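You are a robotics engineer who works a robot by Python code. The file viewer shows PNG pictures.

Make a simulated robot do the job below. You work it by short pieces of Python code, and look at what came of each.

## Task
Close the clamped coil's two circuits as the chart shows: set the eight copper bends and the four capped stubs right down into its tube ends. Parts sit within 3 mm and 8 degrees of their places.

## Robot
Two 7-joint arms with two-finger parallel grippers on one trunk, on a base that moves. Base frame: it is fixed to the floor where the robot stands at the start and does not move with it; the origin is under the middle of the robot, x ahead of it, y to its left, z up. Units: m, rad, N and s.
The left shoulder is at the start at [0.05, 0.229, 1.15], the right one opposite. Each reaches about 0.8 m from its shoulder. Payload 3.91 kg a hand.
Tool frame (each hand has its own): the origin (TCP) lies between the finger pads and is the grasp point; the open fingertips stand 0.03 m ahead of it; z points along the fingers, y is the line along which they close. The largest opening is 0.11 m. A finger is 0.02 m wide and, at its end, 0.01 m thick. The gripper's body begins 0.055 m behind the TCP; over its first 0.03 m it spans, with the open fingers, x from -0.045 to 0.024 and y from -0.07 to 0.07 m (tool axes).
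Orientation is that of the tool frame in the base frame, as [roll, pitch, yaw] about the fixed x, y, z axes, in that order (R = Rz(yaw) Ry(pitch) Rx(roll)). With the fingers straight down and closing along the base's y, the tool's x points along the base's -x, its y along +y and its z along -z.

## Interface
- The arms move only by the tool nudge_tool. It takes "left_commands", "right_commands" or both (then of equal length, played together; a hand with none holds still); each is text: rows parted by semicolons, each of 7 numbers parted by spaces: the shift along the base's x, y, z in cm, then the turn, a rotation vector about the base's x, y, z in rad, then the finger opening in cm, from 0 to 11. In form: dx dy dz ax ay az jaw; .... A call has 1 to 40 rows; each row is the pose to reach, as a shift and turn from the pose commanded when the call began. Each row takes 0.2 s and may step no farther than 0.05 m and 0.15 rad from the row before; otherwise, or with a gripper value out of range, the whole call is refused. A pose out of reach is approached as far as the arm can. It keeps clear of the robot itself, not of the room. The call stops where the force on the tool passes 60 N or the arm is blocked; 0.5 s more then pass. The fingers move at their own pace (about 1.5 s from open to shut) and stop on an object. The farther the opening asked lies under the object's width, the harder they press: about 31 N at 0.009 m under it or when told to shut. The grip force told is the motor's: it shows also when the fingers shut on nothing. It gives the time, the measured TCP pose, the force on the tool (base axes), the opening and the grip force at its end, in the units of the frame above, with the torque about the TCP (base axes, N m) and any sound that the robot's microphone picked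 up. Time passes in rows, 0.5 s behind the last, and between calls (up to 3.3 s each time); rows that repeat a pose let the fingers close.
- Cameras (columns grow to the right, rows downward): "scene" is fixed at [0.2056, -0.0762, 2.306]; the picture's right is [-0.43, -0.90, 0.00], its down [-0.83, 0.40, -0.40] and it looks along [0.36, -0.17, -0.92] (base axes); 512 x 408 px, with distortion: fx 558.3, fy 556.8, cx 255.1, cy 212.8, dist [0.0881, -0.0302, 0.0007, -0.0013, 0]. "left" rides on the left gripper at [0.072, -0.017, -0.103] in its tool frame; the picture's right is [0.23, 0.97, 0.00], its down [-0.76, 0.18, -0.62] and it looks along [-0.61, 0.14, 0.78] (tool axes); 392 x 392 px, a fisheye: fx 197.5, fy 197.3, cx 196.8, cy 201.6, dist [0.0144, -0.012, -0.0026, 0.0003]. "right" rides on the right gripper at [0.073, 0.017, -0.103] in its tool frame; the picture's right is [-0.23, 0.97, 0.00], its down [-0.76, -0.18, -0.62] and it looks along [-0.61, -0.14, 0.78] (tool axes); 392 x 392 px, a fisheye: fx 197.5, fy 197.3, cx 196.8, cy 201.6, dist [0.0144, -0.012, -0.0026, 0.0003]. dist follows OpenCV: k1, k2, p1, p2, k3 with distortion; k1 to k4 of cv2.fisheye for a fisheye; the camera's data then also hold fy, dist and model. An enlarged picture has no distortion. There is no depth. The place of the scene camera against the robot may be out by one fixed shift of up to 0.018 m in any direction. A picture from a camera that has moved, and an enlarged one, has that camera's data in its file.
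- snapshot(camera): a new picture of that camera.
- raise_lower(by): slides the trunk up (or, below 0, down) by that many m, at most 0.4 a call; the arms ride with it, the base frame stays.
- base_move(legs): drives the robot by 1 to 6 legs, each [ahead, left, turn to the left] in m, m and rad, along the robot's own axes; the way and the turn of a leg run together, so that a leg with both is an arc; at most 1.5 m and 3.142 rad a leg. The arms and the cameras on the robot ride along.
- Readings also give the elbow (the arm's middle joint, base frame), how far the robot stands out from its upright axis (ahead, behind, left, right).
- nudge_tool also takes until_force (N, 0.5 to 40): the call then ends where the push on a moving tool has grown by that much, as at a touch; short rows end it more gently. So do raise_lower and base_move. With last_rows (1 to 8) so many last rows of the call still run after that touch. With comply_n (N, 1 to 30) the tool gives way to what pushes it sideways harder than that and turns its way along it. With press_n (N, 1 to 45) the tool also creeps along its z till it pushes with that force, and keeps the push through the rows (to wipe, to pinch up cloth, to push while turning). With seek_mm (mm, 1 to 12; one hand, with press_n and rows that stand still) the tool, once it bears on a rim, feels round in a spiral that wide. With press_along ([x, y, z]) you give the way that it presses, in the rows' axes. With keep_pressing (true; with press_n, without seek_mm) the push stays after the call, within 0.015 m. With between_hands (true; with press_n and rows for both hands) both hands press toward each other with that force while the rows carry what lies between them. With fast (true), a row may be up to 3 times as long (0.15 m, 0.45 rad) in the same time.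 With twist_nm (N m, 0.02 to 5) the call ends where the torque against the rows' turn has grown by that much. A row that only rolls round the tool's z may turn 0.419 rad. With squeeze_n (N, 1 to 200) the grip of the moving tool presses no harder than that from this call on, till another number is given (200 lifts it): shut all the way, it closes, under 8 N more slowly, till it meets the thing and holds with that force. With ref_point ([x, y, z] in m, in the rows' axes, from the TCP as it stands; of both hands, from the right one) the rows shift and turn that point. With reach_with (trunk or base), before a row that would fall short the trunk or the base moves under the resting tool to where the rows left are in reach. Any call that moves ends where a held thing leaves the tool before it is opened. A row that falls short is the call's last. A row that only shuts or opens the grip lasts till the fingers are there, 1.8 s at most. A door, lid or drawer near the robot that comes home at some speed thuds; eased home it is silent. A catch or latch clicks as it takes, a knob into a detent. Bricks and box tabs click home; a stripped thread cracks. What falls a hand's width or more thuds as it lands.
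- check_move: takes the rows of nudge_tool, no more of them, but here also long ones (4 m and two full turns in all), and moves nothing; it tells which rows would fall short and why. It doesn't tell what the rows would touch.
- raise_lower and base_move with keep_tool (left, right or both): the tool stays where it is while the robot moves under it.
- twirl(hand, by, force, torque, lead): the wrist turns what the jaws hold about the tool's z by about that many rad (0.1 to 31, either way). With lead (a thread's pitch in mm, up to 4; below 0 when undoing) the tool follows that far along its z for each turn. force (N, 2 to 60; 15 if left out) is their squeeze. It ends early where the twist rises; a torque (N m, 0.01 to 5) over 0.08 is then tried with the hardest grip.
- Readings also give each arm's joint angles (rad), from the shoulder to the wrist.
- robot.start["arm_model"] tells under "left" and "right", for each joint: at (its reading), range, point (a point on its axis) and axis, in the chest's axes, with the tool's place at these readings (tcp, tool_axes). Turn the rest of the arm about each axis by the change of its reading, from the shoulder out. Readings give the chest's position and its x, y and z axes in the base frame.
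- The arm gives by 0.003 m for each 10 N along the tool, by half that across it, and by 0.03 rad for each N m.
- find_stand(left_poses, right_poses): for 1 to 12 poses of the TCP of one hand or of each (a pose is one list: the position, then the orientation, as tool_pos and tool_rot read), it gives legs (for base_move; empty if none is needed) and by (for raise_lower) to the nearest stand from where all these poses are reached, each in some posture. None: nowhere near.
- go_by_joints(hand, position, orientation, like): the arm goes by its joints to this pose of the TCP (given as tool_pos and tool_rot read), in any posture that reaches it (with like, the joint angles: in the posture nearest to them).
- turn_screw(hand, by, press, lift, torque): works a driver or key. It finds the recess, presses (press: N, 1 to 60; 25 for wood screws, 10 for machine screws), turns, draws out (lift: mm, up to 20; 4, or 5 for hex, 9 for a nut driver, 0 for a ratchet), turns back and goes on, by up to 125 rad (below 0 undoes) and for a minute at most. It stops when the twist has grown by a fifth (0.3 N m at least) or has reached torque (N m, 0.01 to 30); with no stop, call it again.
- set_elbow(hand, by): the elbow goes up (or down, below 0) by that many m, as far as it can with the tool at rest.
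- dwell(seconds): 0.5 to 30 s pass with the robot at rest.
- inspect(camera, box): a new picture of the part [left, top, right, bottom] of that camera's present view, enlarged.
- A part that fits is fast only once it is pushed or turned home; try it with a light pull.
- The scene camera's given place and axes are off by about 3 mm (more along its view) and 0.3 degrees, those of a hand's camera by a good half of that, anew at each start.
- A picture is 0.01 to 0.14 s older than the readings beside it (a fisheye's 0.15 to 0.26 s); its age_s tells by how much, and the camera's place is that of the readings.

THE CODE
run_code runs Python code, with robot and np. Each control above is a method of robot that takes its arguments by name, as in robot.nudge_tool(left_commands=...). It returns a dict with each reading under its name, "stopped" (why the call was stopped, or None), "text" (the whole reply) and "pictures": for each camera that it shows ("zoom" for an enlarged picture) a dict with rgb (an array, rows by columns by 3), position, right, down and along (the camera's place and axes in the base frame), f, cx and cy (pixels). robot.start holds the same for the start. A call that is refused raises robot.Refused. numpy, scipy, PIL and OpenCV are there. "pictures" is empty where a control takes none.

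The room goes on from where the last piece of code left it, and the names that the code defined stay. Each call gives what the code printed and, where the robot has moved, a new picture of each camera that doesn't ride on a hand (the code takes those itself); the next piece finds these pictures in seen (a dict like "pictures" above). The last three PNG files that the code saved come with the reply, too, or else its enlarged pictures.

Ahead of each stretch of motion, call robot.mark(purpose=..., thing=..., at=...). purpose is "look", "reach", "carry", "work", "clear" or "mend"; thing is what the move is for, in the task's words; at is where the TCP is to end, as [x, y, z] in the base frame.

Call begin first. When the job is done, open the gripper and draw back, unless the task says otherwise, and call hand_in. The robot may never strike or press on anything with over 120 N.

Request:
begin()

```text
The code runs in /workdir/runs/start0.
clock: 0.0
left_tool_pos: [0.4153, -0.0198, 1.2014]
left_tool_rot: [3.14, 0.0, 3.141]
left_ft_force: [-0.6, -0.7, 0.1]
left_torque: [0.01, 0.02, 0.04]
left_gripper_width: 0.1101
left_gripper_force: 0.0
left_joint angles: [2.002, 0.124, -1.353, 1.335, -1.194, 1.915, -1.817]
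left_elbow: [0.329, 0.2477, 1.2858]
right_tool_pos: [0.2634, -0.4021, 1.2231]
right_tool_rot: [-3.141, 0.001, -3.14]
right_ft_force: [-0.6, 0.2, -0.3]
right_torque: [-0.02, 0.0, 0.01]
right_gripper_width: 0.11
right_gripper_force: 0.1
right_joint angles: [0.457, 2.175, 0.059, 1.93, 2.309, -1.85, 0.34]
right_elbow: [-0.0097, -0.4839, 1.3163]
trunk travel left (down, up): [-0.37, 0.133]
robot x, y, heading: [-0.0036, -0.0005, 0.003]
stands out: [0.461, 0.295, 0.313, 0.555]
chest position: [-0.0002, 0.0002, 1.1501]
chest axes: [[1.0, 0.0, 0.0], [0.0, 1.0, 0.0], [0.0, 0.0, 1.0]]
at 0 s; pictures: scene
```

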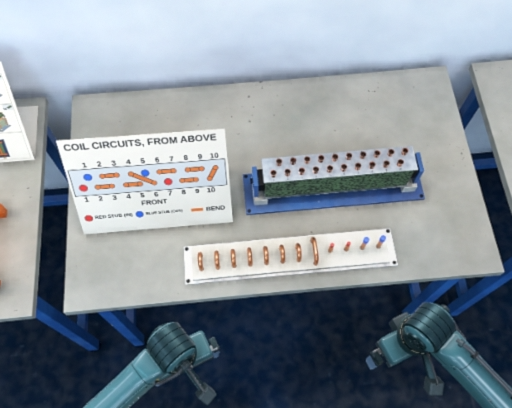

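```python
from PIL import Image
import cv2
print(robot.start.keys())
print(robot.start['text'])
for k,v in robot.start['pictures'].items():
    print(k,{a:b for a,b in v.items() if a!='rgb'})
print(robot.start['arm_model'])
def save(p,name):
    Image.fromarray(p['rgb']).save(name)
r=robot.inspect(camera='scene',box=[50,120,240,240]); zc=r['pictures']['zoom']; save(zc,'chart.png'); print(r['text'], {a:b for a,b in zc.items() if a!='rgb'}, zc['rgb'].shape)
r=robot.inspect(camera='scene',box=[240,130,430,230]); zk=r['pictures']['zoom']; save(zk,'coil.png')
r=robot.inspect(camera='scene',box=[180,210,400,300]); zt=r['pictures']['zoom']; save(zt,'tray.png')
```

```text
dict_keys(['stopped', 'text', 'clock', 'left_tool_pos', 'left_tool_rot', 'left_ft_force', 'left_torque', 'left_gripper_width', 'left_gripper_force', 'left_joint angles', 'left_elbow', 'right_tool_pos', 'right_tool_rot', 'right_ft_force', 'right_torque', 'right_gripper_width', 'right_gripper_force', 'right_joint angles', 'right_elbow', 'trunk travel left (down, up)', 'robot x, y, heading', 'stands out', 'chest position', 'chest axes', 'pictures', 'arm_model'])
clock: 0.0
left_tool_pos: [0.4153, -0.0198, 1.2014]
left_tool_rot: [3.14, 0.0, 3.141]
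left_ft_force: [-0.6, -0.7, 0.1]
left_torque: [0.01, 0.02, 0.04]
left_gripper_width: 0.1101
left_gripper_force: 0.0
left_joint angles: [2.002, 0.124, -1.353, 1.335, -1.194, 1.915, -1.817]
left_elbow: [0.329, 0.2477, 1.2858]
right_tool_pos: [0.2634, -0.4021, 1.2231]
right_tool_rot: [-3.141, 0.001, -3.14]
right_ft_force: [-0.6, 0.2, -0.3]
right_torque: [-0.02, 0.0, 0.01]
right_gripper_width: 0.11
right_gripper_force: 0.1
right_joint angles: [0.457, 2.175, 0.059, 1.93, 2.309, -1.85, 0.34]
right_elbow: [-0.0097, -0.4839, 1.3163]
trunk travel left (down, up): [-0.37, 0.133]
robot x, y, heading: [-0.0036, -0.0005, 0.003]
stands out: [0.461, 0.295, 0.313, 0.555]
chest position: [-0.0002, 0.0002, 1.1501]
chest axes: [[1.0, 0.0, 0.0], [0.0, 1.0, 0.0], [0.0, 0.0, 1.0]]
scene {'position': array([ 0.2056, -0.0762,  2.306 ]), 'right': array([-0.4316, -0.9021,  0.    ]), 'down': array([-0.8279,  0.3961, -0.3972]), 'along': array([ 0.3583, -0.1714, -0.9177]), 'f': 558.3, 'cx': 255.1, 'cy': 212.8, 'fy': 556.8, 'dist': array([ 0.0881, -0.0302,  0.0007, -0.0013,  0.    ]), 'model': 'radial', 'age_s': 0.094}
right {'position': array([ 0.1905, -0.3852,  1.3265]), 'right': array([2.278e-01, 9.737e-01, 5.000e-04]), 'down': array([ 0.7604, -0.1782,  0.6245]), 'along': array([ 0.6082, -0.1419, -0.781 ]), 'f': 197.5, 'cx': 196.8, 'cy': 201.6, 'fy': 197.3, 'dist': array([ 0.0144, -0.012 , -0.0026,  0.0003]), 'model': 'fisheye', 'age_s': 0.193}
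left {'position': array([ 0.3411, -0.0358,  1.3053]), 'right': array([-2.271e-01,  9.739e-01, -9.000e-04]), 'down': array([0.7621, 0.1782, 0.6224]), 'along': array([ 0.6063,  0.1406, -0.7828]), 'f': 197.5, 'cx': 196.8, 'cy': 201.6, 'fy': 197.3, 'dist': array([ 0.0144, -0.012 , -0.0026,  0.0003]), 'model': 'fisheye', 'age_s': 0.235}
{'left': {'at': [2.00242, 0.12427, -1.35315, 1.335, -1.1945, 1.91428, -1.81689], 'range': [[-1.15192, 2.96706], [-0.40143, 2.56563], [-2.56563, 2.56563], [0.03491, 2.51327], [-2.86234, 2.86234], [-2.00713, 2.00713], [-3.00197, 3.00197]], 'point': [[0.05, 0.1646, 0.0], [0.05, 0.229, 0.0], [0.1338, 0.2405, 0.0386], [0.3298, 0.2481, 0.1336], [0.3693, 0.1673, 0.1729], [0.4161, -0.0189, 0.2416], [0.4161, -0.0189, 0.1866]], 'axis': [[0.0, -1.0, 0.0], [-0.4183, 0.0, 0.9083], [-0.9013, -0.124, -0.4151], [0.4328, -0.2142, -0.8757], [-0.2296, 0.9131, -0.3369], [0.9698, 0.2439, 0.0], [0.0, 0.0002, 1.0]], 'slides': [False, False, False, False, False, False, False], 'tcp': [0.4161, -0.019, 0.0516], 'tool_axes': [[-1.0, -0.0003, 0.0], [-0.0003, 1.0, -0.0002], [0.0, -0.0002, -1.0]]}, 'right': {'at': [0.45797, 2.17398, 0.05986, 1.93068, 2.30907, -1.8497, 0.34121], 'range': [[-1.15192, 2.96706], [-0.40143, 2.56563], [-2.56563, 2.56563], [0.03491, 2.51327], [-2.86234, 2.86234], [-2.00713, 2.00713], [-3.00197, 3.00197]], 'point': [[0.05, -0.1646, 0.0], [0.05, -0.229, 0.0], [0.0267, -0.3056, 0.0473], [-0.0103, -0.4836, 0.1674], [0.0781, -0.4679, 0.2068], [0.2629, -0.4023, 0.263], [0.2629, -0.4023, 0.208]], 'axis': [[0.0, -1.0, 0.0], [-0.8969, 0.0, -0.4422], [-0.2508, -0.8236, 0.5088], [-0.4172, 0.5662, 0.7109], [0.9059, 0.3218, 0.2754], [0.3347, -0.9423, 0.0002], [0.0001, -0.0002, -1.0]], 'slides': [False, False, False, False, False, False, False], 'tcp': [0.263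, -0.4023, 0.073], 'tool_axes': [[-1.0, -0.0001, -0.0001], [-0.0001, 1.0, -0.0002], [0.0001, -0.0002, -1.0]]}}
2.73 times; it has an f, cx and cy of its own {'position': array([ 0.2056, -0.0762,  2.306 ]), 'right': array([-0.4316, -0.9021,  0.    ]), 'down': array([-0.8279,  0.3961, -0.3972]), 'along': array([ 0.3583, -0.1714, -0.9177]), 'f': 1524.7, 'cx': 552.9, 'cy': 294.3, 'age_s': 0.094} (410, 512, 3)
at 0 s; pictures: chart.png, coil.png, tray.png
```

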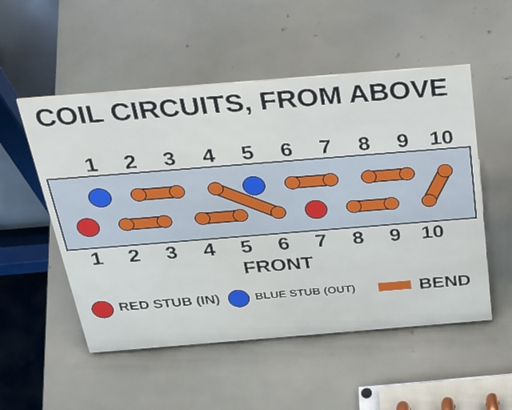

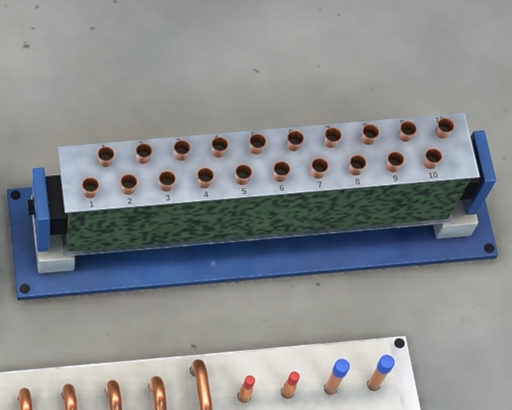

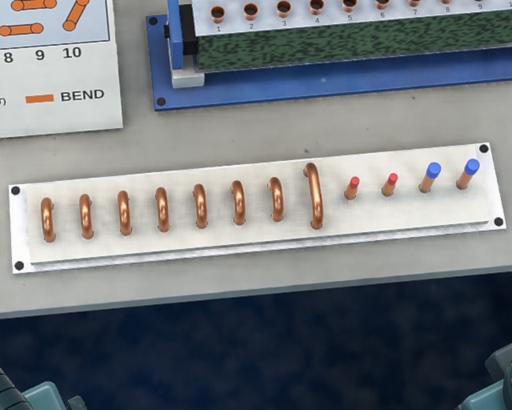

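```python
r=robot.inspect(camera='scene',box=[65,145,155,215]); save(r['pictures']['zoom'],'c1.png'); a=r['pictures']['zoom']['rgb']
r=robot.inspect(camera='scene',box=[140,140,230,210]); b=r['pictures']['zoom']['rgb']
Image.fromarray(np.hstack([a,b])).save('c1.png')
pl=robot.snapshot(camera='left')['pictures']['left']; pr=robot.snapshot(camera='right')['pictures']['right']
Image.fromarray(np.hstack([pl['rgb'],pr['rgb']])).resize((392*4,392*2),Image.LANCZOS).save('hands.png')
```

```text
at 0 s; pictures: c1.png, hands.png
```

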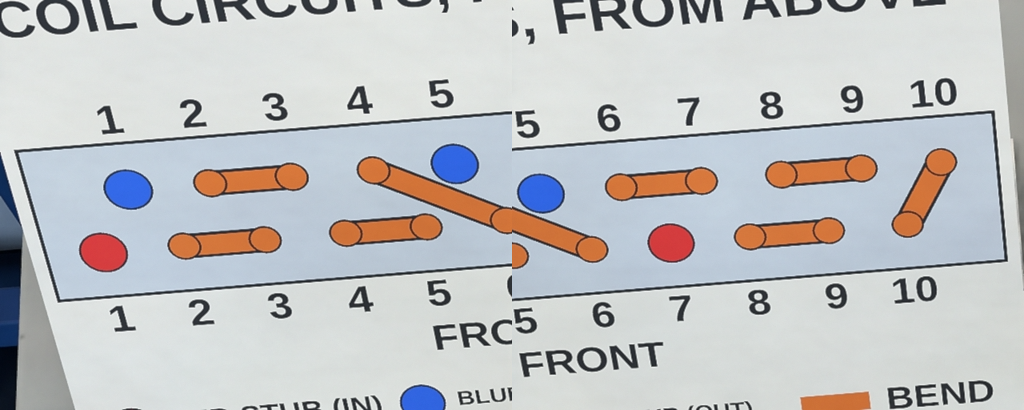

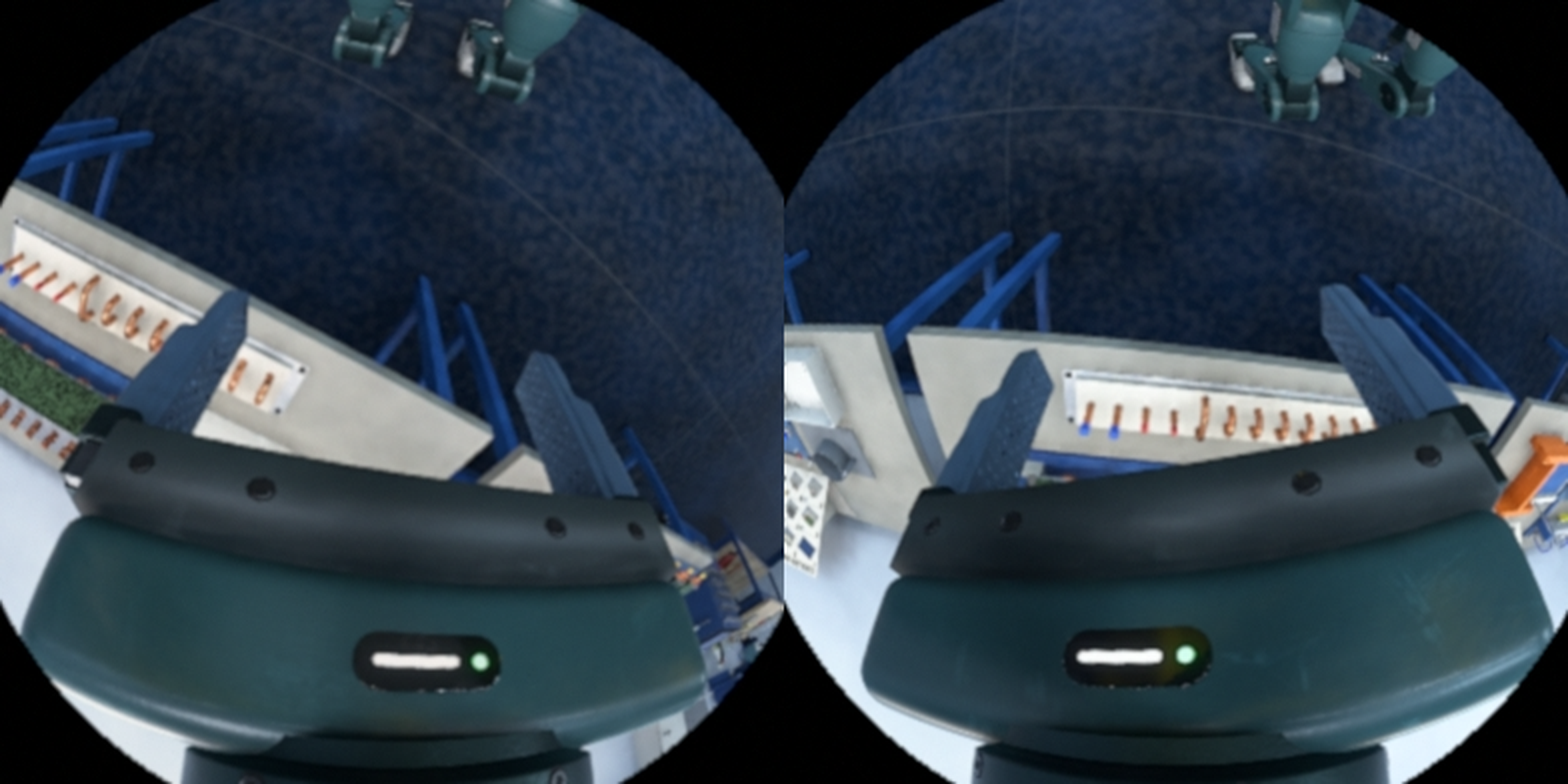

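```python
def ray(p,u,v):
    f=p['f']; fy=p.get('fy',f)
    K=np.array([[f,0,p['cx']],[0,fy,p['cy']],[0,0,1.]])
    pt=np.array([[[u,v]]],float)
    if p.get('model')=='fisheye':
        x,y=cv2.fisheye.undistortPoints(pt,K,np.array(p['dist'],float))[0,0]
    elif p.get('model')=='radial':
        x,y=cv2.undistortPoints(pt,K,np.array(p['dist'],float))[0,0]
    else:
        x,y=(u-p['cx'])/f,(v-p['cy'])/fy
    d=x*p['right']+y*p['down']+p['along']
    return np.array(p['position']),d/np.linalg.norm(d)
def proj(p,X):
    X=np.atleast_2d(X)-p['position']
    c=np.stack([X@p['right'],X@p['down'],X@p['along']],1)
    f=p['f']; fy=p.get('fy',f)
    K=np.array([[f,0,p['cx']],[0,fy,p['cy']],[0,0,1.]])
    if p.get('model')=='fisheye':
        return cv2.fisheye.projectPoints(c[:,None,:],np.zeros(3),np.zeros(3),K,np.array(p['dist'],float))[0][:,0]
    if p.get('model')=='radial':
        return cv2.projectPoints(c,np.zeros(3),np.zeros(3),K,np.array(p['dist'],float))[0][:,0]
    return np.stack([f*c[:,0]/c[:,2]+p['cx'],fy*c[:,1]/c[:,2]+p['cy']],1)
def onz(p,u,v,z):
    o,d=ray(p,u,v); return o+d*(z-o[2])/d[2]
def tri(rays):
    A=np.zeros((3,3));b=np.zeros(3)
    for o,d in rays:
        M=np.eye(3)-np.outer(d,d);A+=M;b+=M@o
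    X=np.linalg.solve(A,b)
    return X,[np.linalg.norm((np.eye(3)-np.outer(d,d))@(X-o)) for o,d in rays]
def zoom(cam,box,name=None):
    z=robot.inspect(camera=cam,box=box)['pictures']['zoom']
    if name: save(z,name)
    return z
np.set_printoptions(precision=4,suppress=True,linewidth=150)
zl=zoom('left',[0,90,160,250]); zr=zoom('right',[130,130,300,300])
print(zl['rgb'].shape,{a:b for a,b in zl.items() if a!='rgb'})
print(zr['rgb'].shape,{a:b for a,b in zr.items() if a!='rgb'})
def up(p,name,s=2):
    im=Image.fromarray(p['rgb']); im.resize((im.width*s,im.height*s),Image.LANCZOS).save(name)
up(zl,'zl.png');up(zr,'zr.png')
```

```text
(392, 392, 3) {'position': array([ 0.3411, -0.0358,  1.3053]), 'right': array([-0.2271,  0.9739, -0.0009]), 'down': array([0.7621, 0.1782, 0.6224]), 'along': array([ 0.6063,  0.1406, -0.7828]), 'f': 154.3, 'cx': 330.7, 'cy': 330.7, 'age_s': 0.235}
(392, 392, 3) {'position': array([ 0.1905, -0.3852,  1.3265]), 'right': array([0.2278, 0.9737, 0.0005]), 'down': array([ 0.7604, -0.1782,  0.6245]), 'along': array([ 0.6082, -0.1419, -0.781 ]), 'f': 382.9, 'cx': 148.1, 'cy': 160.2, 'age_s': 0.193}
at 0 s; pictures: zl.png, zr.png
```

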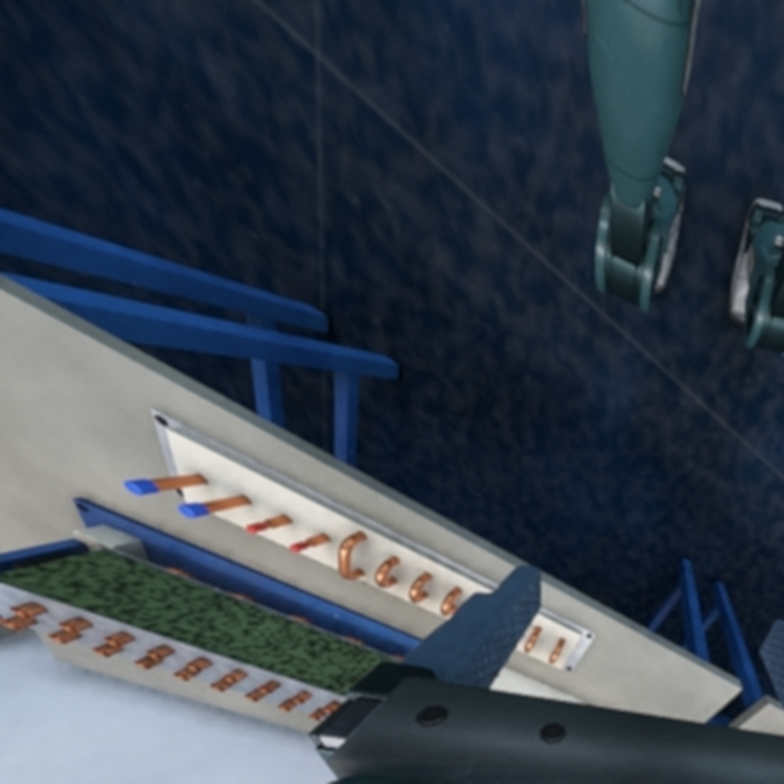

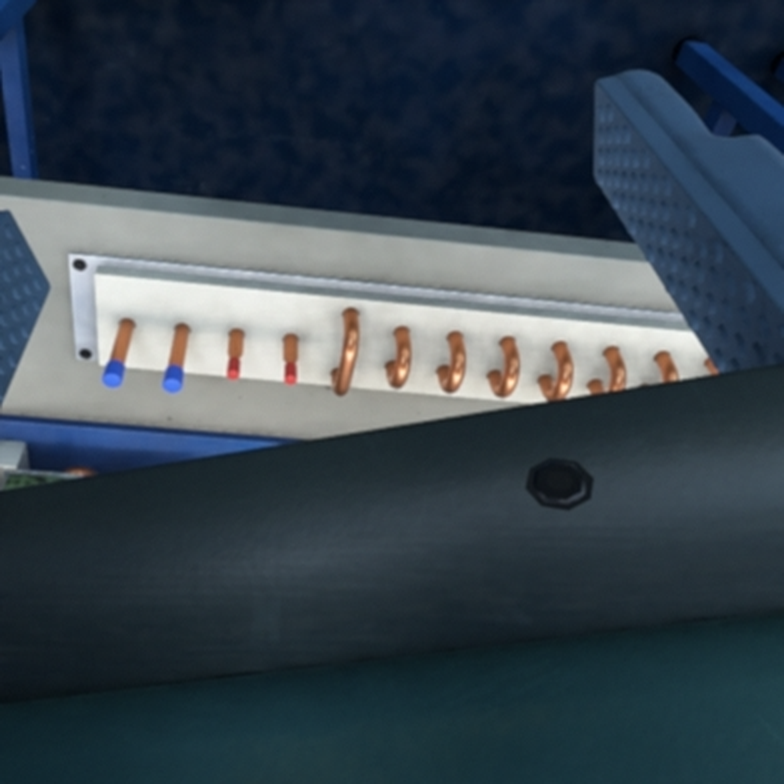

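```python
h=lambda u,v,s=2:((u+0.5)/s-0.5,(v+0.5)/s-0.5)
F={'nr':[(499,221.5),(161,420),(79,264)],'fr':[(484,149),(181,492),(85,353)],'nl':[(19,265.5),(589,636),None],'fl':[(15.5,190.5),(569,668),None],
'b2top':[(473,164),(130,487),(112,381)],'b1top':[(434,167),(184,511),(173,386)],'r2top':[(393.5,177),(250,529),(233,375)],'r1top':[(354.5,180),(294,548),(291,380)],
'b2foot':[(462,185),(201,480),(128,324)],'b1foot':[(425,188),(243,501),(182,329)],'r2foot':[(387.5,192),(286,520),(237,335)],'r1foot':[(350,195),(325,539),(291,340)]}
for k,(s,l,r) in F.items():
    rs=[ray(zt,*s),ray(zl,*h(*l))]+([ray(zr,*h(*r))] if r else [])
    print(k,tri(rs), tri(rs[1:]) if r else '')
```

```text
nr (array([ 0.4834, -0.6327,  0.8265]), [np.float64(0.003454899078243885), np.float64(0.0006775022884729451), np.float64(0.0028783902407593593)]) (array([ 0.483 , -0.6288,  0.8291]), [np.float64(0.0002149087493947101), np.float64(0.0002149087493947129)])
fr (array([ 0.5708, -0.6643,  0.8273]), [np.float64(0.003417996370216399), np.float64(0.0008507693060221062), np.float64(0.0026713162543470347)]) (array([ 0.5702, -0.6607,  0.8294]), [np.float64(0.00023068948600959865), np.float64(0.00023068948600981417)])
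nl (array([ 0.6765, -0.0969,  0.8345]), [np.float64(0.0023464814151405336), np.float64(0.002346481415140499)]) 
fl (array([ 0.7653, -0.1296,  0.8307]), [np.float64(0.0021051447291261017), np.float64(0.0021051447291260787)]) 
b2top (array([ 0.5397, -0.6111,  0.9081]), [np.float64(0.0031026577143791713), np.float64(0.0006796200985022641), np.float64(0.002758211152060749)]) (array([ 0.5385, -0.6071,  0.9103]), [np.float64(0.0003347261246876263), np.float64(0.00033472612468774443)])
b1top (array([ 0.5554, -0.5686,  0.9083]), [np.float64(0.003204716724561077), np.float64(0.0005403433170089026), np.float64(0.0028329412666465276)]) (array([ 0.554 , -0.5648,  0.9105]), [np.float64(1.262409719138087e-05), np.float64(1.2624097191347921e-05)])
r2top (array([ 0.5706, -0.5268,  0.8897]), [np.float64(0.0035777819949061127), np.float64(0.0014598140113431057), np.float64(0.002274437810361462)]) (array([ 0.571 , -0.5245,  0.8903]), [np.float64(7.579842812152386e-05), np.float64(7.579842812146032e-05)])
r1top (array([ 0.5863, -0.4844,  0.8893]), [np.float64(0.003367288103137433), np.float64(0.0013541405376747244), np.float64(0.002284709594033687)]) (array([ 0.5861, -0.482 ,  0.8901]), [np.float64(0.00039977680707415844), np.float64(0.0003997768070743224)])
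b2foot (array([ 0.5401, -0.611 ,  0.8405]), [np.float64(0.004437194304817546), np.float64(0.002003239177877432), np.float64(0.002856446562221739)]) (array([ 0.5408, -0.608 ,  0.8416]), [np.float64(0.0007140168220302901), np.float64(0.0007140168220303761)])
b1foot (array([ 0.5549, -0.569 ,  0.8425]), [np.float64(0.0038460020094594066), np.float64(0.0024476971395291282), np.float64(0.002615613603794597)]) (array([ 0.5557, -0.5667,  0.8431]), [np.float64(0.0015265194519967513), np.float64(0.0015265194519966916)])
r2foot (array([ 0.5702, -0.5263,  0.8423]), [np.float64(0.00410606483840033), np.float64(0.0023151584445821652), np.float64(0.002045402804535574)]) (array([ 0.5717, -0.5246,  0.842 ]), [np.float64(0.0004664489047464888), np.float64(0.0004664489047467115)])
r1foot (array([ 0.5863, -0.4843,  0.842 ]), [np.float64(0.00424363974592741), np.float64(0.002916731071140939), np.float64(0.001821394830177302)]) (array([ 0.5884, -0.483 ,  0.841 ]), [np.float64(0.0009507549057756675), np.float64(0.0009507549057753339)])
at 0 s; pictures: none, as the robot has not moved
```

```python
zk1=zoom('scene',[255,135,340,203]); zk2=zoom('scene',[335,130,420,198])
up(zk1,'zk1.png');up(zk2,'zk2.png')
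zl2=zoom('left',[0,160,70,230]); up(zl2,'zl2.png')
```

```text
at 0 s; pictures: zk1.png, zk2.png, zl2.png
```

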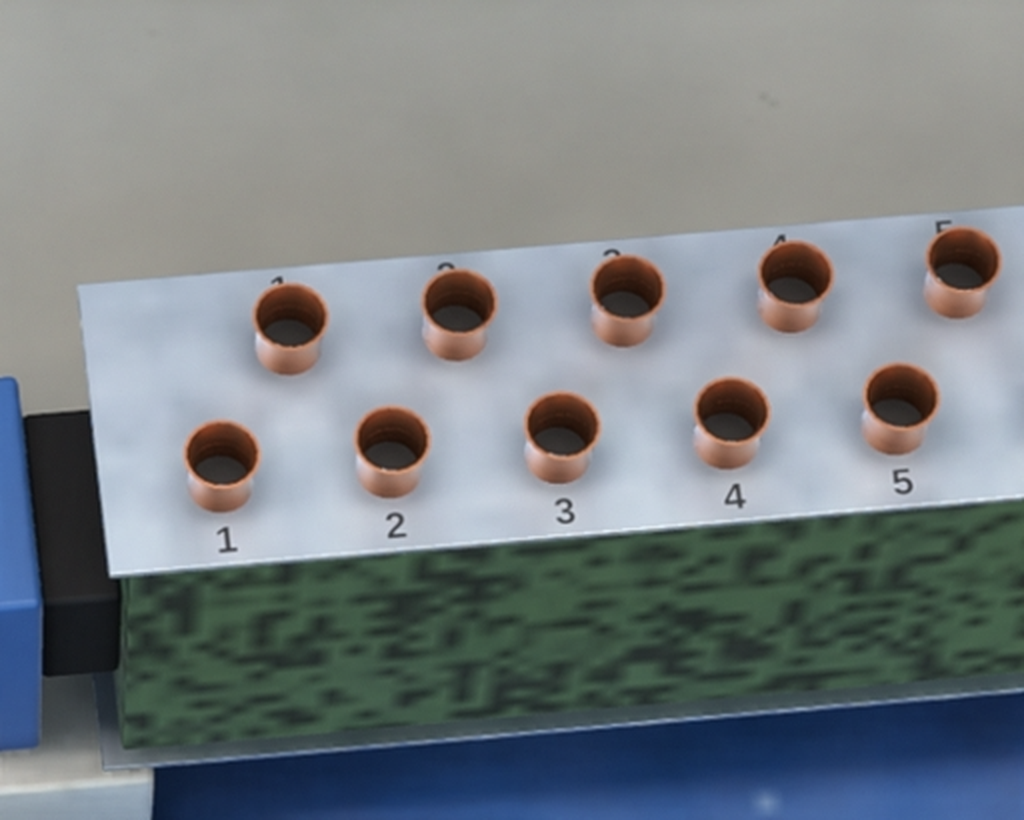

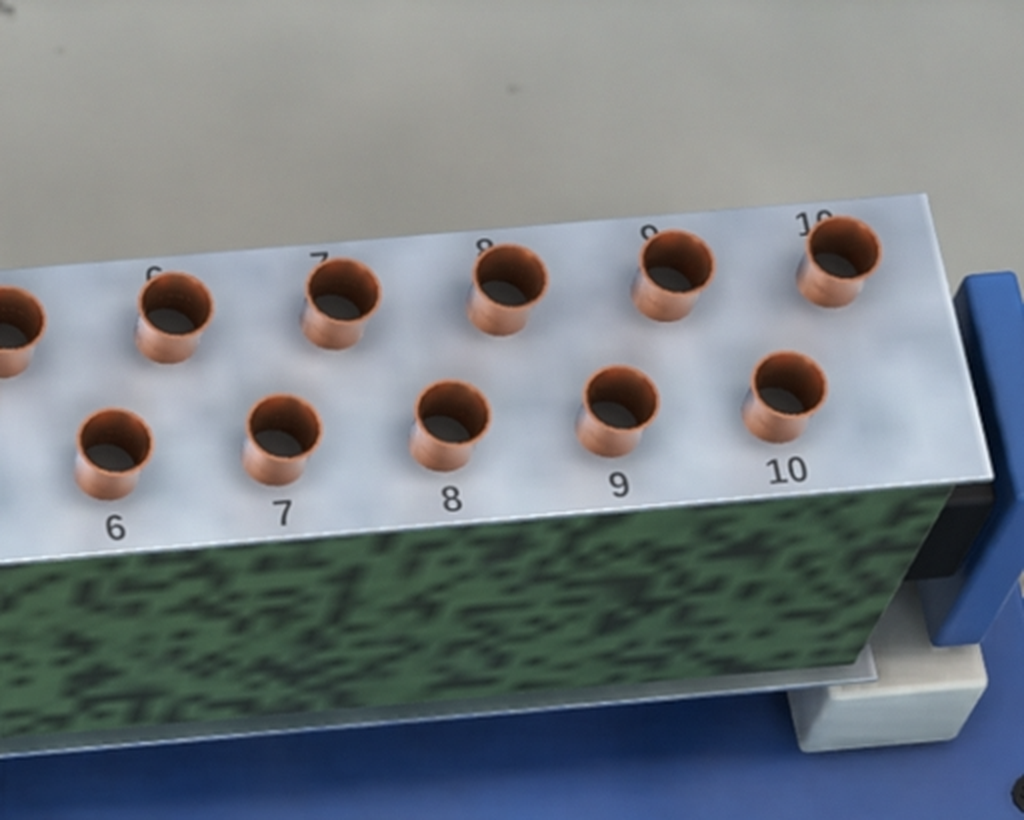

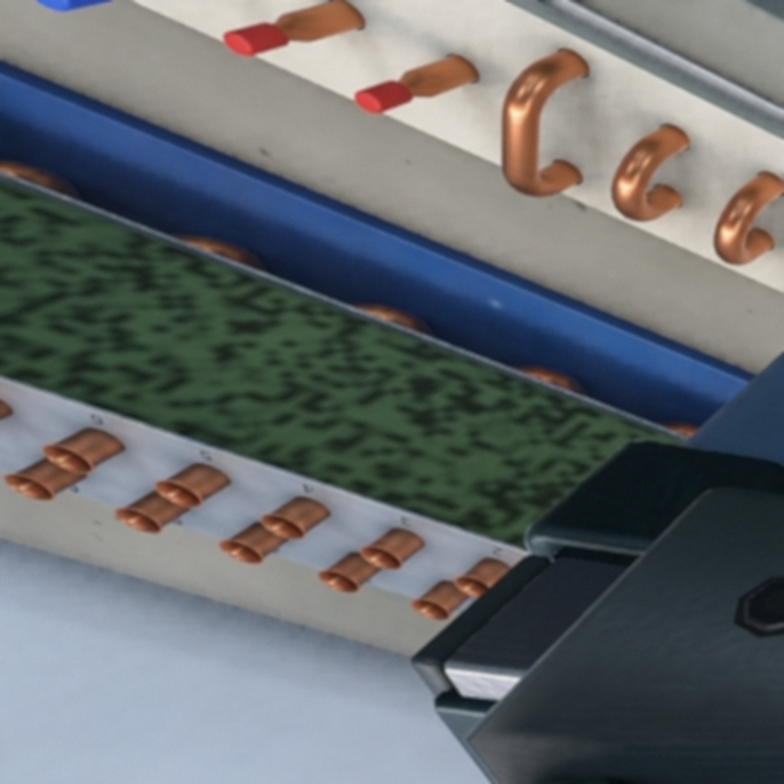

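```python
S={'F1':(zk1,222,452),'F2':(zk1,393,438),'F3':(zk1,562,423),'F4':(zk1,732,409),'F5':(zk1,902,395),'B1':(zk1,291,314),'B2':(zk1,459,300),'B3':(zk1,627,286),'B4':(zk1,796,272),'B5':(zk1,963,258),
'F6':(zk2,115,440),'F7':(zk2,284,426),'F8':(zk2,453,412),'F9':(zk2,621,397),'F10':(zk2,789,383),'B6':(zk2,176,303),'B7':(zk2,343,289),'B8':(zk2,510,275),'B9':(zk2,677,261),'B10':(zk2,843,247)}
L={'F6':(67,460),'F5':(178,494),'F4':(282,526),'F3':(380,557),'B6':(27,488),'B5':(137,521),'B4':(241,551),'B3':(339,580),'B2':(432,608)}
for k in L:
    print(k,tri([ray(S[k][0],*h(*S[k][1:])),ray(zl2,*h(*L[k]))]))
```

```text
F6 (array([ 0.7434, -0.5953,  0.9824]), [np.float64(0.0020452694672625274), np.float64(0.0020452694672625296)])
F5 (array([ 0.7566, -0.5598,  0.9821]), [np.float64(0.001983867844838545), np.float64(0.0019838678448385536)])
F4 (array([ 0.7696, -0.5241,  0.982 ]), [np.float64(0.0017757848439981221), np.float64(0.001775784843998222)])
F3 (array([ 0.7826, -0.4882,  0.9823]), [np.float64(0.0017377834559289993), np.float64(0.0017377834559291672)])
B6 (array([ 0.7677, -0.6247,  0.9826]), [np.float64(0.0018191637188739716), np.float64(0.0018191637188739358)])
B5 (array([ 0.7808, -0.5888,  0.9825]), [np.float64(0.0017724919154481504), np.float64(0.0017724919154480001)])
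B4 (array([ 0.7942, -0.5535,  0.9817]), [np.float64(0.0017413795745353277), np.float64(0.0017413795745352457)])
B3 (array([ 0.8074, -0.5177,  0.9814]), [np.float64(0.0016707438142117485), np.float64(0.001670743814211885)])
B2 (array([ 0.8207, -0.4819,  0.9812]), [np.float64(0.0018983070341536776), np.float64(0.0018983070341535863)])
at 0 s; pictures: none, as the robot has not moved
```

```python
sc=robot.start['pictures']['scene']
za=zoom('left',[120,0,330,130]); zb=zoom('right',[170,0,370,130])
Image.fromarray(np.hstack([za['rgb'],zb['rgb']])).resize((392*4,392*2),Image.LANCZOS).save('base.png')
up(sc,'scene2.png',3)
P={k:onz(v[0],*h(*v[1:]),0.982) for k,v in S.items()}
d=(P['F1']-P['F10'])+(P['B1']-P['B10']); th=np.arctan2(d[1],d[0])-np.pi/2; print(np.degrees(th),np.linalg.norm(d)/18)
ev=np.array([np.cos(th),np.sin(th),0]); ew=np.array([-np.sin(th),np.cos(th),0])
for k in P: print(k,P[k],P[k]@ev,P[k]@ew)
for uv in [(64,314),(504,274),(73,95),(446,66),(84,235),(233,222)]:
    X=onz(sc,*uv,0.825); print(uv,X,X@ev,X@ew)
```

```text
-20.162833960861317 0.038034378632428825
F1 [ 0.8074 -0.418   0.982 ] 0.9020335157251881 -0.11404446713818346
F2 [ 0.7942 -0.4538  0.982 ] 0.9019336560137318 -0.15221031580651156
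F3 [ 0.7813 -0.4893  0.982 ] 0.9021240043377746 -0.19003681243304496
F4 [ 0.7681 -0.5251  0.982 ] 0.9020449884860962 -0.22812606814932582
F5 [ 0.7549 -0.5609  0.982 ] 0.9019658248739304 -0.26628655118097827
B1 [ 0.8319 -0.4473  0.982 ] 0.9351283675570445 -0.13314184900690512
B2 [ 0.8189 -0.4829  0.982 ] 0.9351220412417642 -0.17101051117852206
B3 [ 0.8058 -0.5185  0.982 ] 0.9351157030094545 -0.20895050744291171
B4 [ 0.7926 -0.5544  0.982 ] 0.9350882069702312 -0.24718551262157845
B5 [ 0.7795 -0.5899  0.982 ] 0.9351029906588019 -0.28504531001389827
F6 [ 0.7418 -0.5965  0.982 ] 0.9019472773208722 -0.30424166877560954
F7 [ 0.7286 -0.6322  0.982 ] 0.9018889543128417 -0.3422778901966155
F8 [ 0.7154 -0.6679  0.982 ] 0.9018305220627519 -0.3803853554591385
F9 [ 0.7025 -0.7037  0.982 ] 0.9020426521829894 -0.418389325482058
F10 [ 0.6894 -0.7394  0.982 ] 0.9020052976731662 -0.456419850481143
B6 [ 0.7663 -0.6258  0.982 ] 0.9350760469408111 -0.32334616910925007
B7 [ 0.7532 -0.6615  0.982 ] 0.9350908294339861 -0.36130422955086816
B8 [ 0.7402 -0.6972  0.982 ] 0.9351056398716471 -0.3993340450391429
B9 [ 0.727 -0.733  0.982] 0.9351204783331076 -0.4374358192327113
B10 [ 0.714  -0.7686  0.982 ] 0.9351565856090666 -0.4753852810476645
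(64, 314) [0.7382 0.2295 0.825 ] 0.6137979657589959 0.46989688910740507
(504, 274) [ 0.3278 -0.8852  0.825 ] 0.6128790810793627 -0.7179736354966704
(73, 95) [ 1.3948 -0.0121  0.825 ] 1.313455167967003 0.46944865923032236
(446, 66) [ 0.984  -1.1291  0.825 ] 1.312924147207551 -0.7206949582644516
(84, 235) [0.9302 0.1113 0.825 ] 0.8348772099072559 0.425112577240264
(233, 222) [ 0.7852 -0.2832  0.825 ] 0.8346659921770446 0.004834152549830077
at 0 s; pictures: base.png, scene2.png
```

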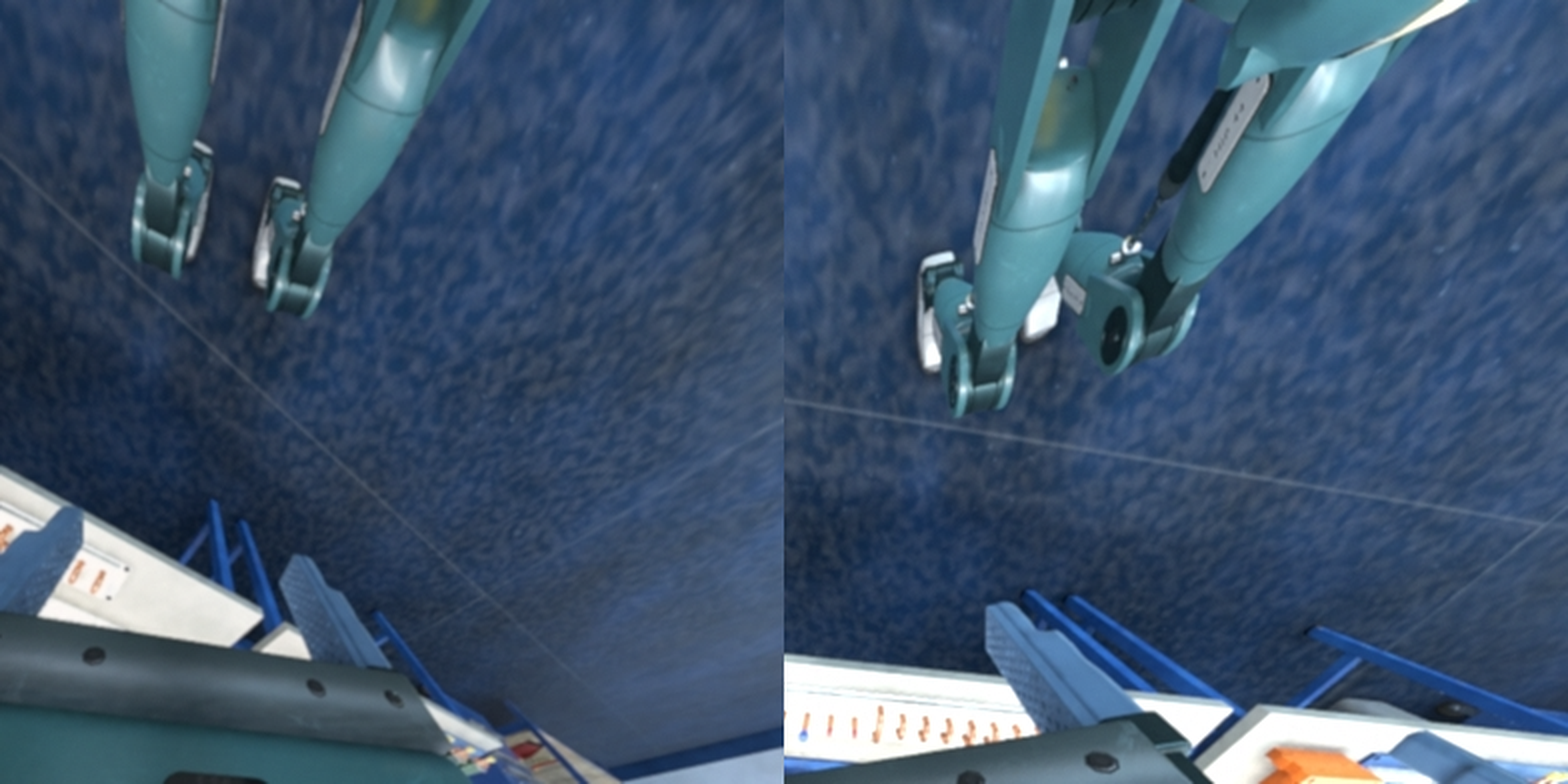

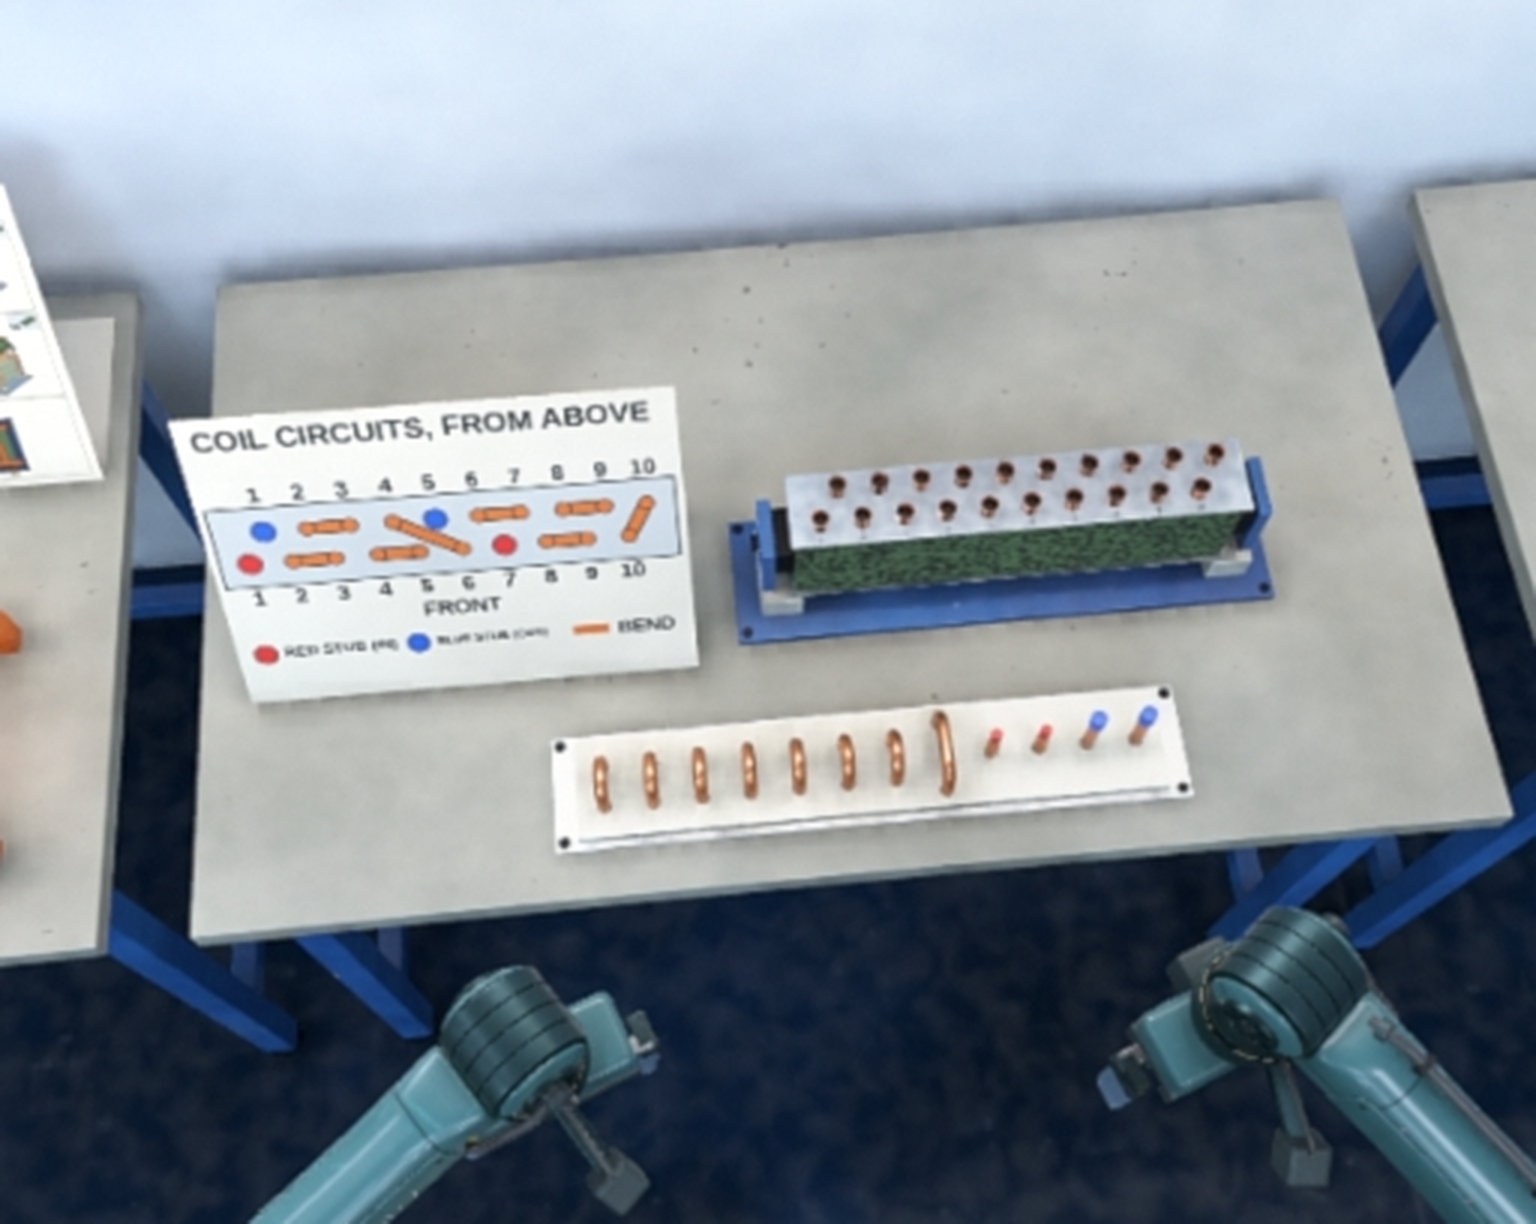

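```python
from scipy.spatial.transform import Rotation as Rot
from scipy.optimize import least_squares
print(tri([ray(za,*h(160,262)),ray(zb,*h(980-784,400))]),tri([ray(za,*h(293,303)),ray(zb,*h(1155-784,340))]))
print(tri([ray(za,*h(392,62)),ray(zb,*h(1315-784,70))]))
AM=robot.start['arm_model']
def fk(hand,q,pts=False):
    m=AM[hand]; R=np.eye(3); t=np.zeros(3); PP=[]
    for i in range(7):
        p=np.array(m['point'][i]); a=np.array(m['axis'][i]); a=a/np.linalg.norm(a)
        PP.append(R@p+t)
        Ri=Rot.from_rotvec(a*(q[i]-m['at'][i])).as_matrix()
        t=R@(p-Ri@p)+t; R=R@Ri
    T=R@np.array(m['tcp'])+t; A=R@np.array(m['tool_axes']).T
    return (T,A,PP) if pts else (T,A)
def Rdown(psi): return Rot.from_euler('xyz',[np.pi,0,psi]).as_matrix()
def ik(hand,p,R,q0):
    rg=np.array(AM[hand]['range'])
    def f(q):
        T,A=fk(hand,q); return np.r_[(T-p)*10,Rot.from_matrix(A@R.T).as_rotvec()*3,0.01*(q-q0)]
    s=least_squares(f,np.clip(q0,rg[:,0]+1e-3,rg[:,1]-1e-3),bounds=(rg[:,0],rg[:,1]))
    return s.x,np.abs(s.fun[:6]).max()
def W(v,w,z): return v*ev+w*ew+np.array([0,0,z])
for psiP,psiC in [(0,-90),(0,90),(180,-90)]:
    poses=[list(W(0.716,w,z))+[np.pi,0,th+np.radians(psiP)] for w in (0.11,-0.385) for z in (0.88,1.0)]+[list(W(0.935,w,z))+[np.pi,0,th+np.radians(psiC)] for w in (-0.11,-0.47) for z in (1.02,1.12)]
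    print(psiP,psiC,robot.find_stand(left_poses=[[float(x) for x in p] for p in poses])['text'])
    print(psiP,psiC,'R',robot.find_stand(right_poses=[[float(x) for x in p] for p in poses])['text'])
```

```text
(array([ 0.1806, -0.1381,  0.4463]), [np.float64(0.0037810111005180044), np.float64(0.003781011100518053)]) (array([0.1751, 0.147 , 0.4759]), [np.float64(0.007263128358931665), np.float64(0.007263128358931644)])
(array([0.0098, 0.1278, 0.6662]), [np.float64(0.0012276261181475528), np.float64(0.001227626118147562)])
0 -90 legs: [[0.3, -0.525, 0.0], [0.0, 0.0, -0.524]]
by: 0.0
0 -90 R legs: [[0.375, -0.15, 0.0]]
by: 0.0
0 90 legs: [[0.3, -0.525, 0.0], [0.0, 0.0, -0.524]]
by: 0.0
0 90 R legs: [[0.375, -0.15, 0.0]]
by: 0.0
180 -90 legs: [[0.3, -0.525, 0.0], [0.0, 0.0, -0.524]]
by: 0.0
180 -90 R legs: [[0.375, -0.15, 0.0]]
by: 0.0
at 0 s; pictures: scene
```

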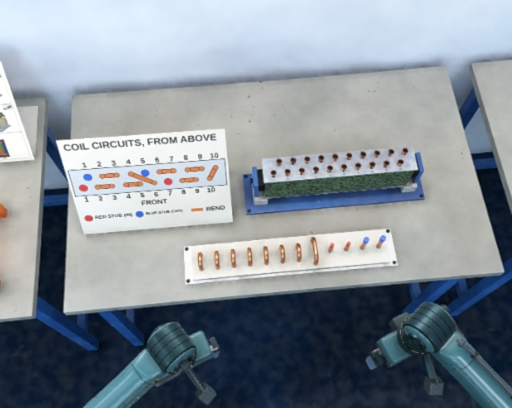

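```python
o,d=ray(zb,*h(1340-784,62)); print('pelvis ray',o+d*(-0.1-o[1])/d[1],o+d*(0-o[1])/d[1])
o,d=ray(zb,*h(1400-784,47)); print('pelvis ray',o+d*(-0.1-o[1])/d[1],o+d*(0-o[1])/d[1])
def test(v0,w0,seq):
    p0=np.array(robot.start['left_tool_pos']); rows=[]
    for v,w,z,psi in seq:
        d=(np.array([v-v0,w-w0,z])-p0)*100
        rows.append(f"{d[0]:.2f} {d[1]:.2f} {d[2]:.2f} 0 0 {np.radians(psi+180):.4f} 3")
    return robot.check_move(left_commands=';'.join(rows))['text']
seq=[(0.75,-0.3,1.1,-90),(0.716,-0.16,0.95,-1),(0.716,-0.16,0.88,-1),(0.75,-0.16,1.05,-20),(0.935,-0.47,1.06,-90),(0.935,-0.47,1.02,-90),(0.935,-0.47,1.12,-90),(0.75,-0.1,1.05,-20),(0.716,0.11,0.88,-1),(0.75,0.05,1.05,-20),(0.935,-0.11,1.12,-90),(0.935,-0.11,1.02,-90),(0.716,-0.385,1.05,-1),(0.716,-0.385,0.88,-1)]
for v0,w0 in [(0.34,-0.48),(0.37,-0.48),(0.39,-0.48),(0.39,-0.43)]:
    print(v0,w0,test(v0,w0,seq))
```

```text
pelvis ray [ 0.0942 -0.1     0.975 ] [0.0605 0.     0.8517]
pelvis ray [ 0.1051 -0.1     1.0063] [0.0752 0.     0.8941]
0.34 -0.48 every row is in reach
0.37 -0.48 every row is in reach
0.39 -0.48 every row is in reach
0.39 -0.43 every row is in reach
at 0 s; pictures: scene
```

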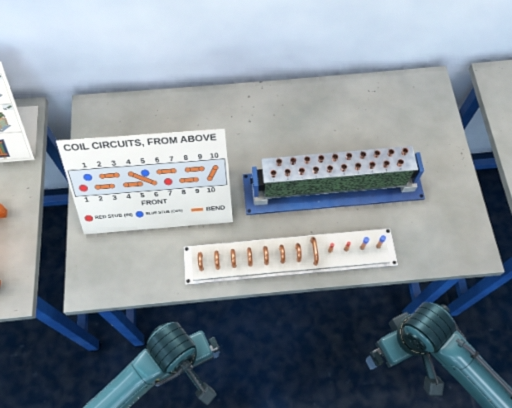

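```python
tgt=W(0.37,-0.47,0)[:2]
M=np.array([[np.sin(th),-(1-np.cos(th))],[1-np.cos(th),np.sin(th)]])/th
al=np.linalg.solve(M,tgt); print(tgt,al)
robot.mark(purpose='reach',thing='the tray of copper bends and the coil',at=[float(x) for x in W(0.37+0.415,-0.49,1.2)])
r=robot.base_move(legs=[[float(al[0]),float(al[1]),float(th)]]); print(r['text']); last=r
p=robot.snapshot(camera='left'); print(p['text']); p=p['pictures']['left']; up(p,'l.png'); print({a:b for a,b in p.items() if a!='rgb'})
```

```text
[ 0.1853 -0.5687] [ 0.2835 -0.5302]
clock: 5.2
left_tool_pos: [0.5745, -0.7157, 1.2023]
left_tool_rot: [-3.14, 0.001, 2.809]
left_ft_force: [-0.6, 0.2, -0.3]
left_torque: [0.0, -0.03, -0.01]
left_gripper_width: 0.1101
left_gripper_force: 0.0
left_joint angles: [2.002, 0.124, -1.353, 1.335, -1.194, 1.915, -1.817]
left_elbow: [0.5816, -0.4368, 1.2848]
right_tool_pos: [0.3054, -1.0278, 1.2238]
right_tool_rot: [3.14, 0.0, 2.809]
right_ft_force: [1.2, -1.3, 0.5]
right_torque: [-0.02, -0.03, 0.04]
right_gripper_width: 0.11
right_gripper_force: 0.0
right_joint angles: [0.457, 2.175, 0.059, 1.93, 2.309, -1.85, 0.34]
right_elbow: [0.0207, -1.0141, 1.318]
trunk travel left (down, up): [-0.37, 0.133]
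robot x, y, heading: [0.1856, -0.5601, -0.332]
stands out: [0.461, 0.295, 0.313, 0.554]
chest position: [0.1882, -0.5608, 1.1494]
chest axes: [[0.945, -0.3272, 0.0], [0.3272, 0.945, -0.0004], [0.0001, 0.0004, 1.0]]
taken
{'position': array([ 0.4998, -0.7076,  1.3047]), 'right': array([ 0.103 ,  0.9946, -0.0007]), 'down': array([ 0.7791, -0.0802,  0.6216]), 'along': array([ 0.6183, -0.0646, -0.7833]), 'f': 197.5, 'cx': 196.8, 'cy': 201.6, 'fy': 197.3, 'dist': array([ 0.0144, -0.012 , -0.0026,  0.0003]), 'model': 'fisheye', 'age_s': 0.245}
at 5 s; pictures: scene, l.png
```

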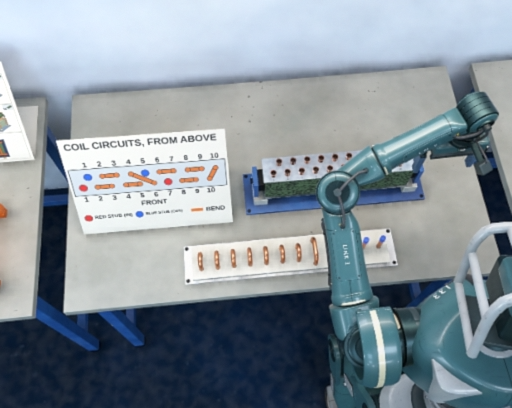

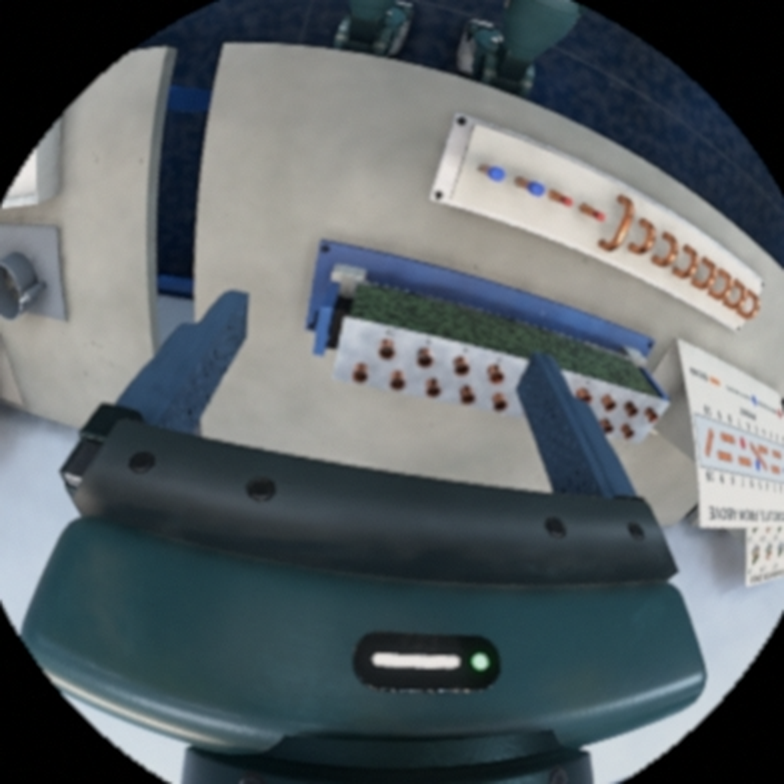

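```python
STOPS=[]
def Rof(r,hand='left'): return Rot.from_euler('xyz',r[hand+'_tool_rot']).as_matrix()
def zat(p,X,hw,cam='left'):
    u,v=proj(p,X)[0]; Wd,H=(392,392) if cam!='scene' else (512,408)
    u=min(max(u,hw),Wd-hw); v=min(max(v,hw),H-hw)
    return zoom(cam,[int(u-hw),int(v-hw),int(u+hw),int(v+hw)])
def stop(name,targets=()):
    p=robot.snapshot(camera='left')['pictures']['left']
    s=dict(name=name,r=last,cmd=(CMD['p'].copy(),CMD['R'].copy()),full=p,z=[zat(p,X,hw) for X,hw in targets])
    STOPS.append(s); return s
def mosaic(ps,name,s=2,cols=2):
    ims=[cv2.resize(p['rgb'] if isinstance(p,dict) else p,None,fx=s,fy=s,interpolation=cv2.INTER_CUBIC) for p in ps]
    H=max(i.shape[0] for i in ims);Wd=max(i.shape[1] for i in ims)
    cols=min(cols,len(ims)); rows=(len(ims)+cols-1)//cols
    out=np.zeros((H*rows,Wd*cols,3),np.uint8)
    for k,i in enumerate(ims): out[(k//cols)*H:(k//cols)*H+i.shape[0],(k%cols)*Wd:(k%cols)*Wd+i.shape[1]]=i
    Image.fromarray(out).save(name)
CMD=dict(p=np.array(last['left_tool_pos']),R=Rdown(np.pi-0.3328),jaw=11.0)
def camtool(p,r):
    R=Rof(r); return R.T@(p['position']-np.array(r['left_tool_pos'])), R.T@np.stack([p['right'],p['down'],p['along']],1)
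s0=stop('stand',[((P['F9']+P['B9'])/2,33),((P['F7']+P['B6'])/2,33),(P['F2'],33),(W(0.716,-0.33,0.86),36),(W(0.716,-0.18,0.85),33),(W(0.716,0.02,0.85),33)])
print(camtool(robot.start['pictures']['left'],robot.start)); print(camtool(s0['full'],last))
print(last['left_tool_pos'],last['left_tool_rot'],last['left_joint angles'],repr(s0['full']['position'].tolist()))
mosaic(s0['z'][:3],'a.png'); mosaic(s0['z'][3:],'b.png')
```

```text
(array([ 0.0742, -0.0159, -0.1039]), array([[ 0.2277, -0.762 , -0.6062],
       [ 0.9738,  0.1796,  0.1397],
       [ 0.0025, -0.6221,  0.783 ]]))
(array([ 0.0731, -0.0169, -0.1024]), array([[ 0.2274, -0.7632, -0.6047],
       [ 0.9737,  0.1776,  0.1421],
       [-0.0011, -0.6211,  0.7837]]))
[0.5745, -0.7157, 1.2023] [-3.14, 0.001, 2.809] [2.002, 0.124, -1.353, 1.335, -1.194, 1.915, -1.817] [0.4998, -0.7076, 1.3047]
at 5 s; pictures: a.png, b.png
```

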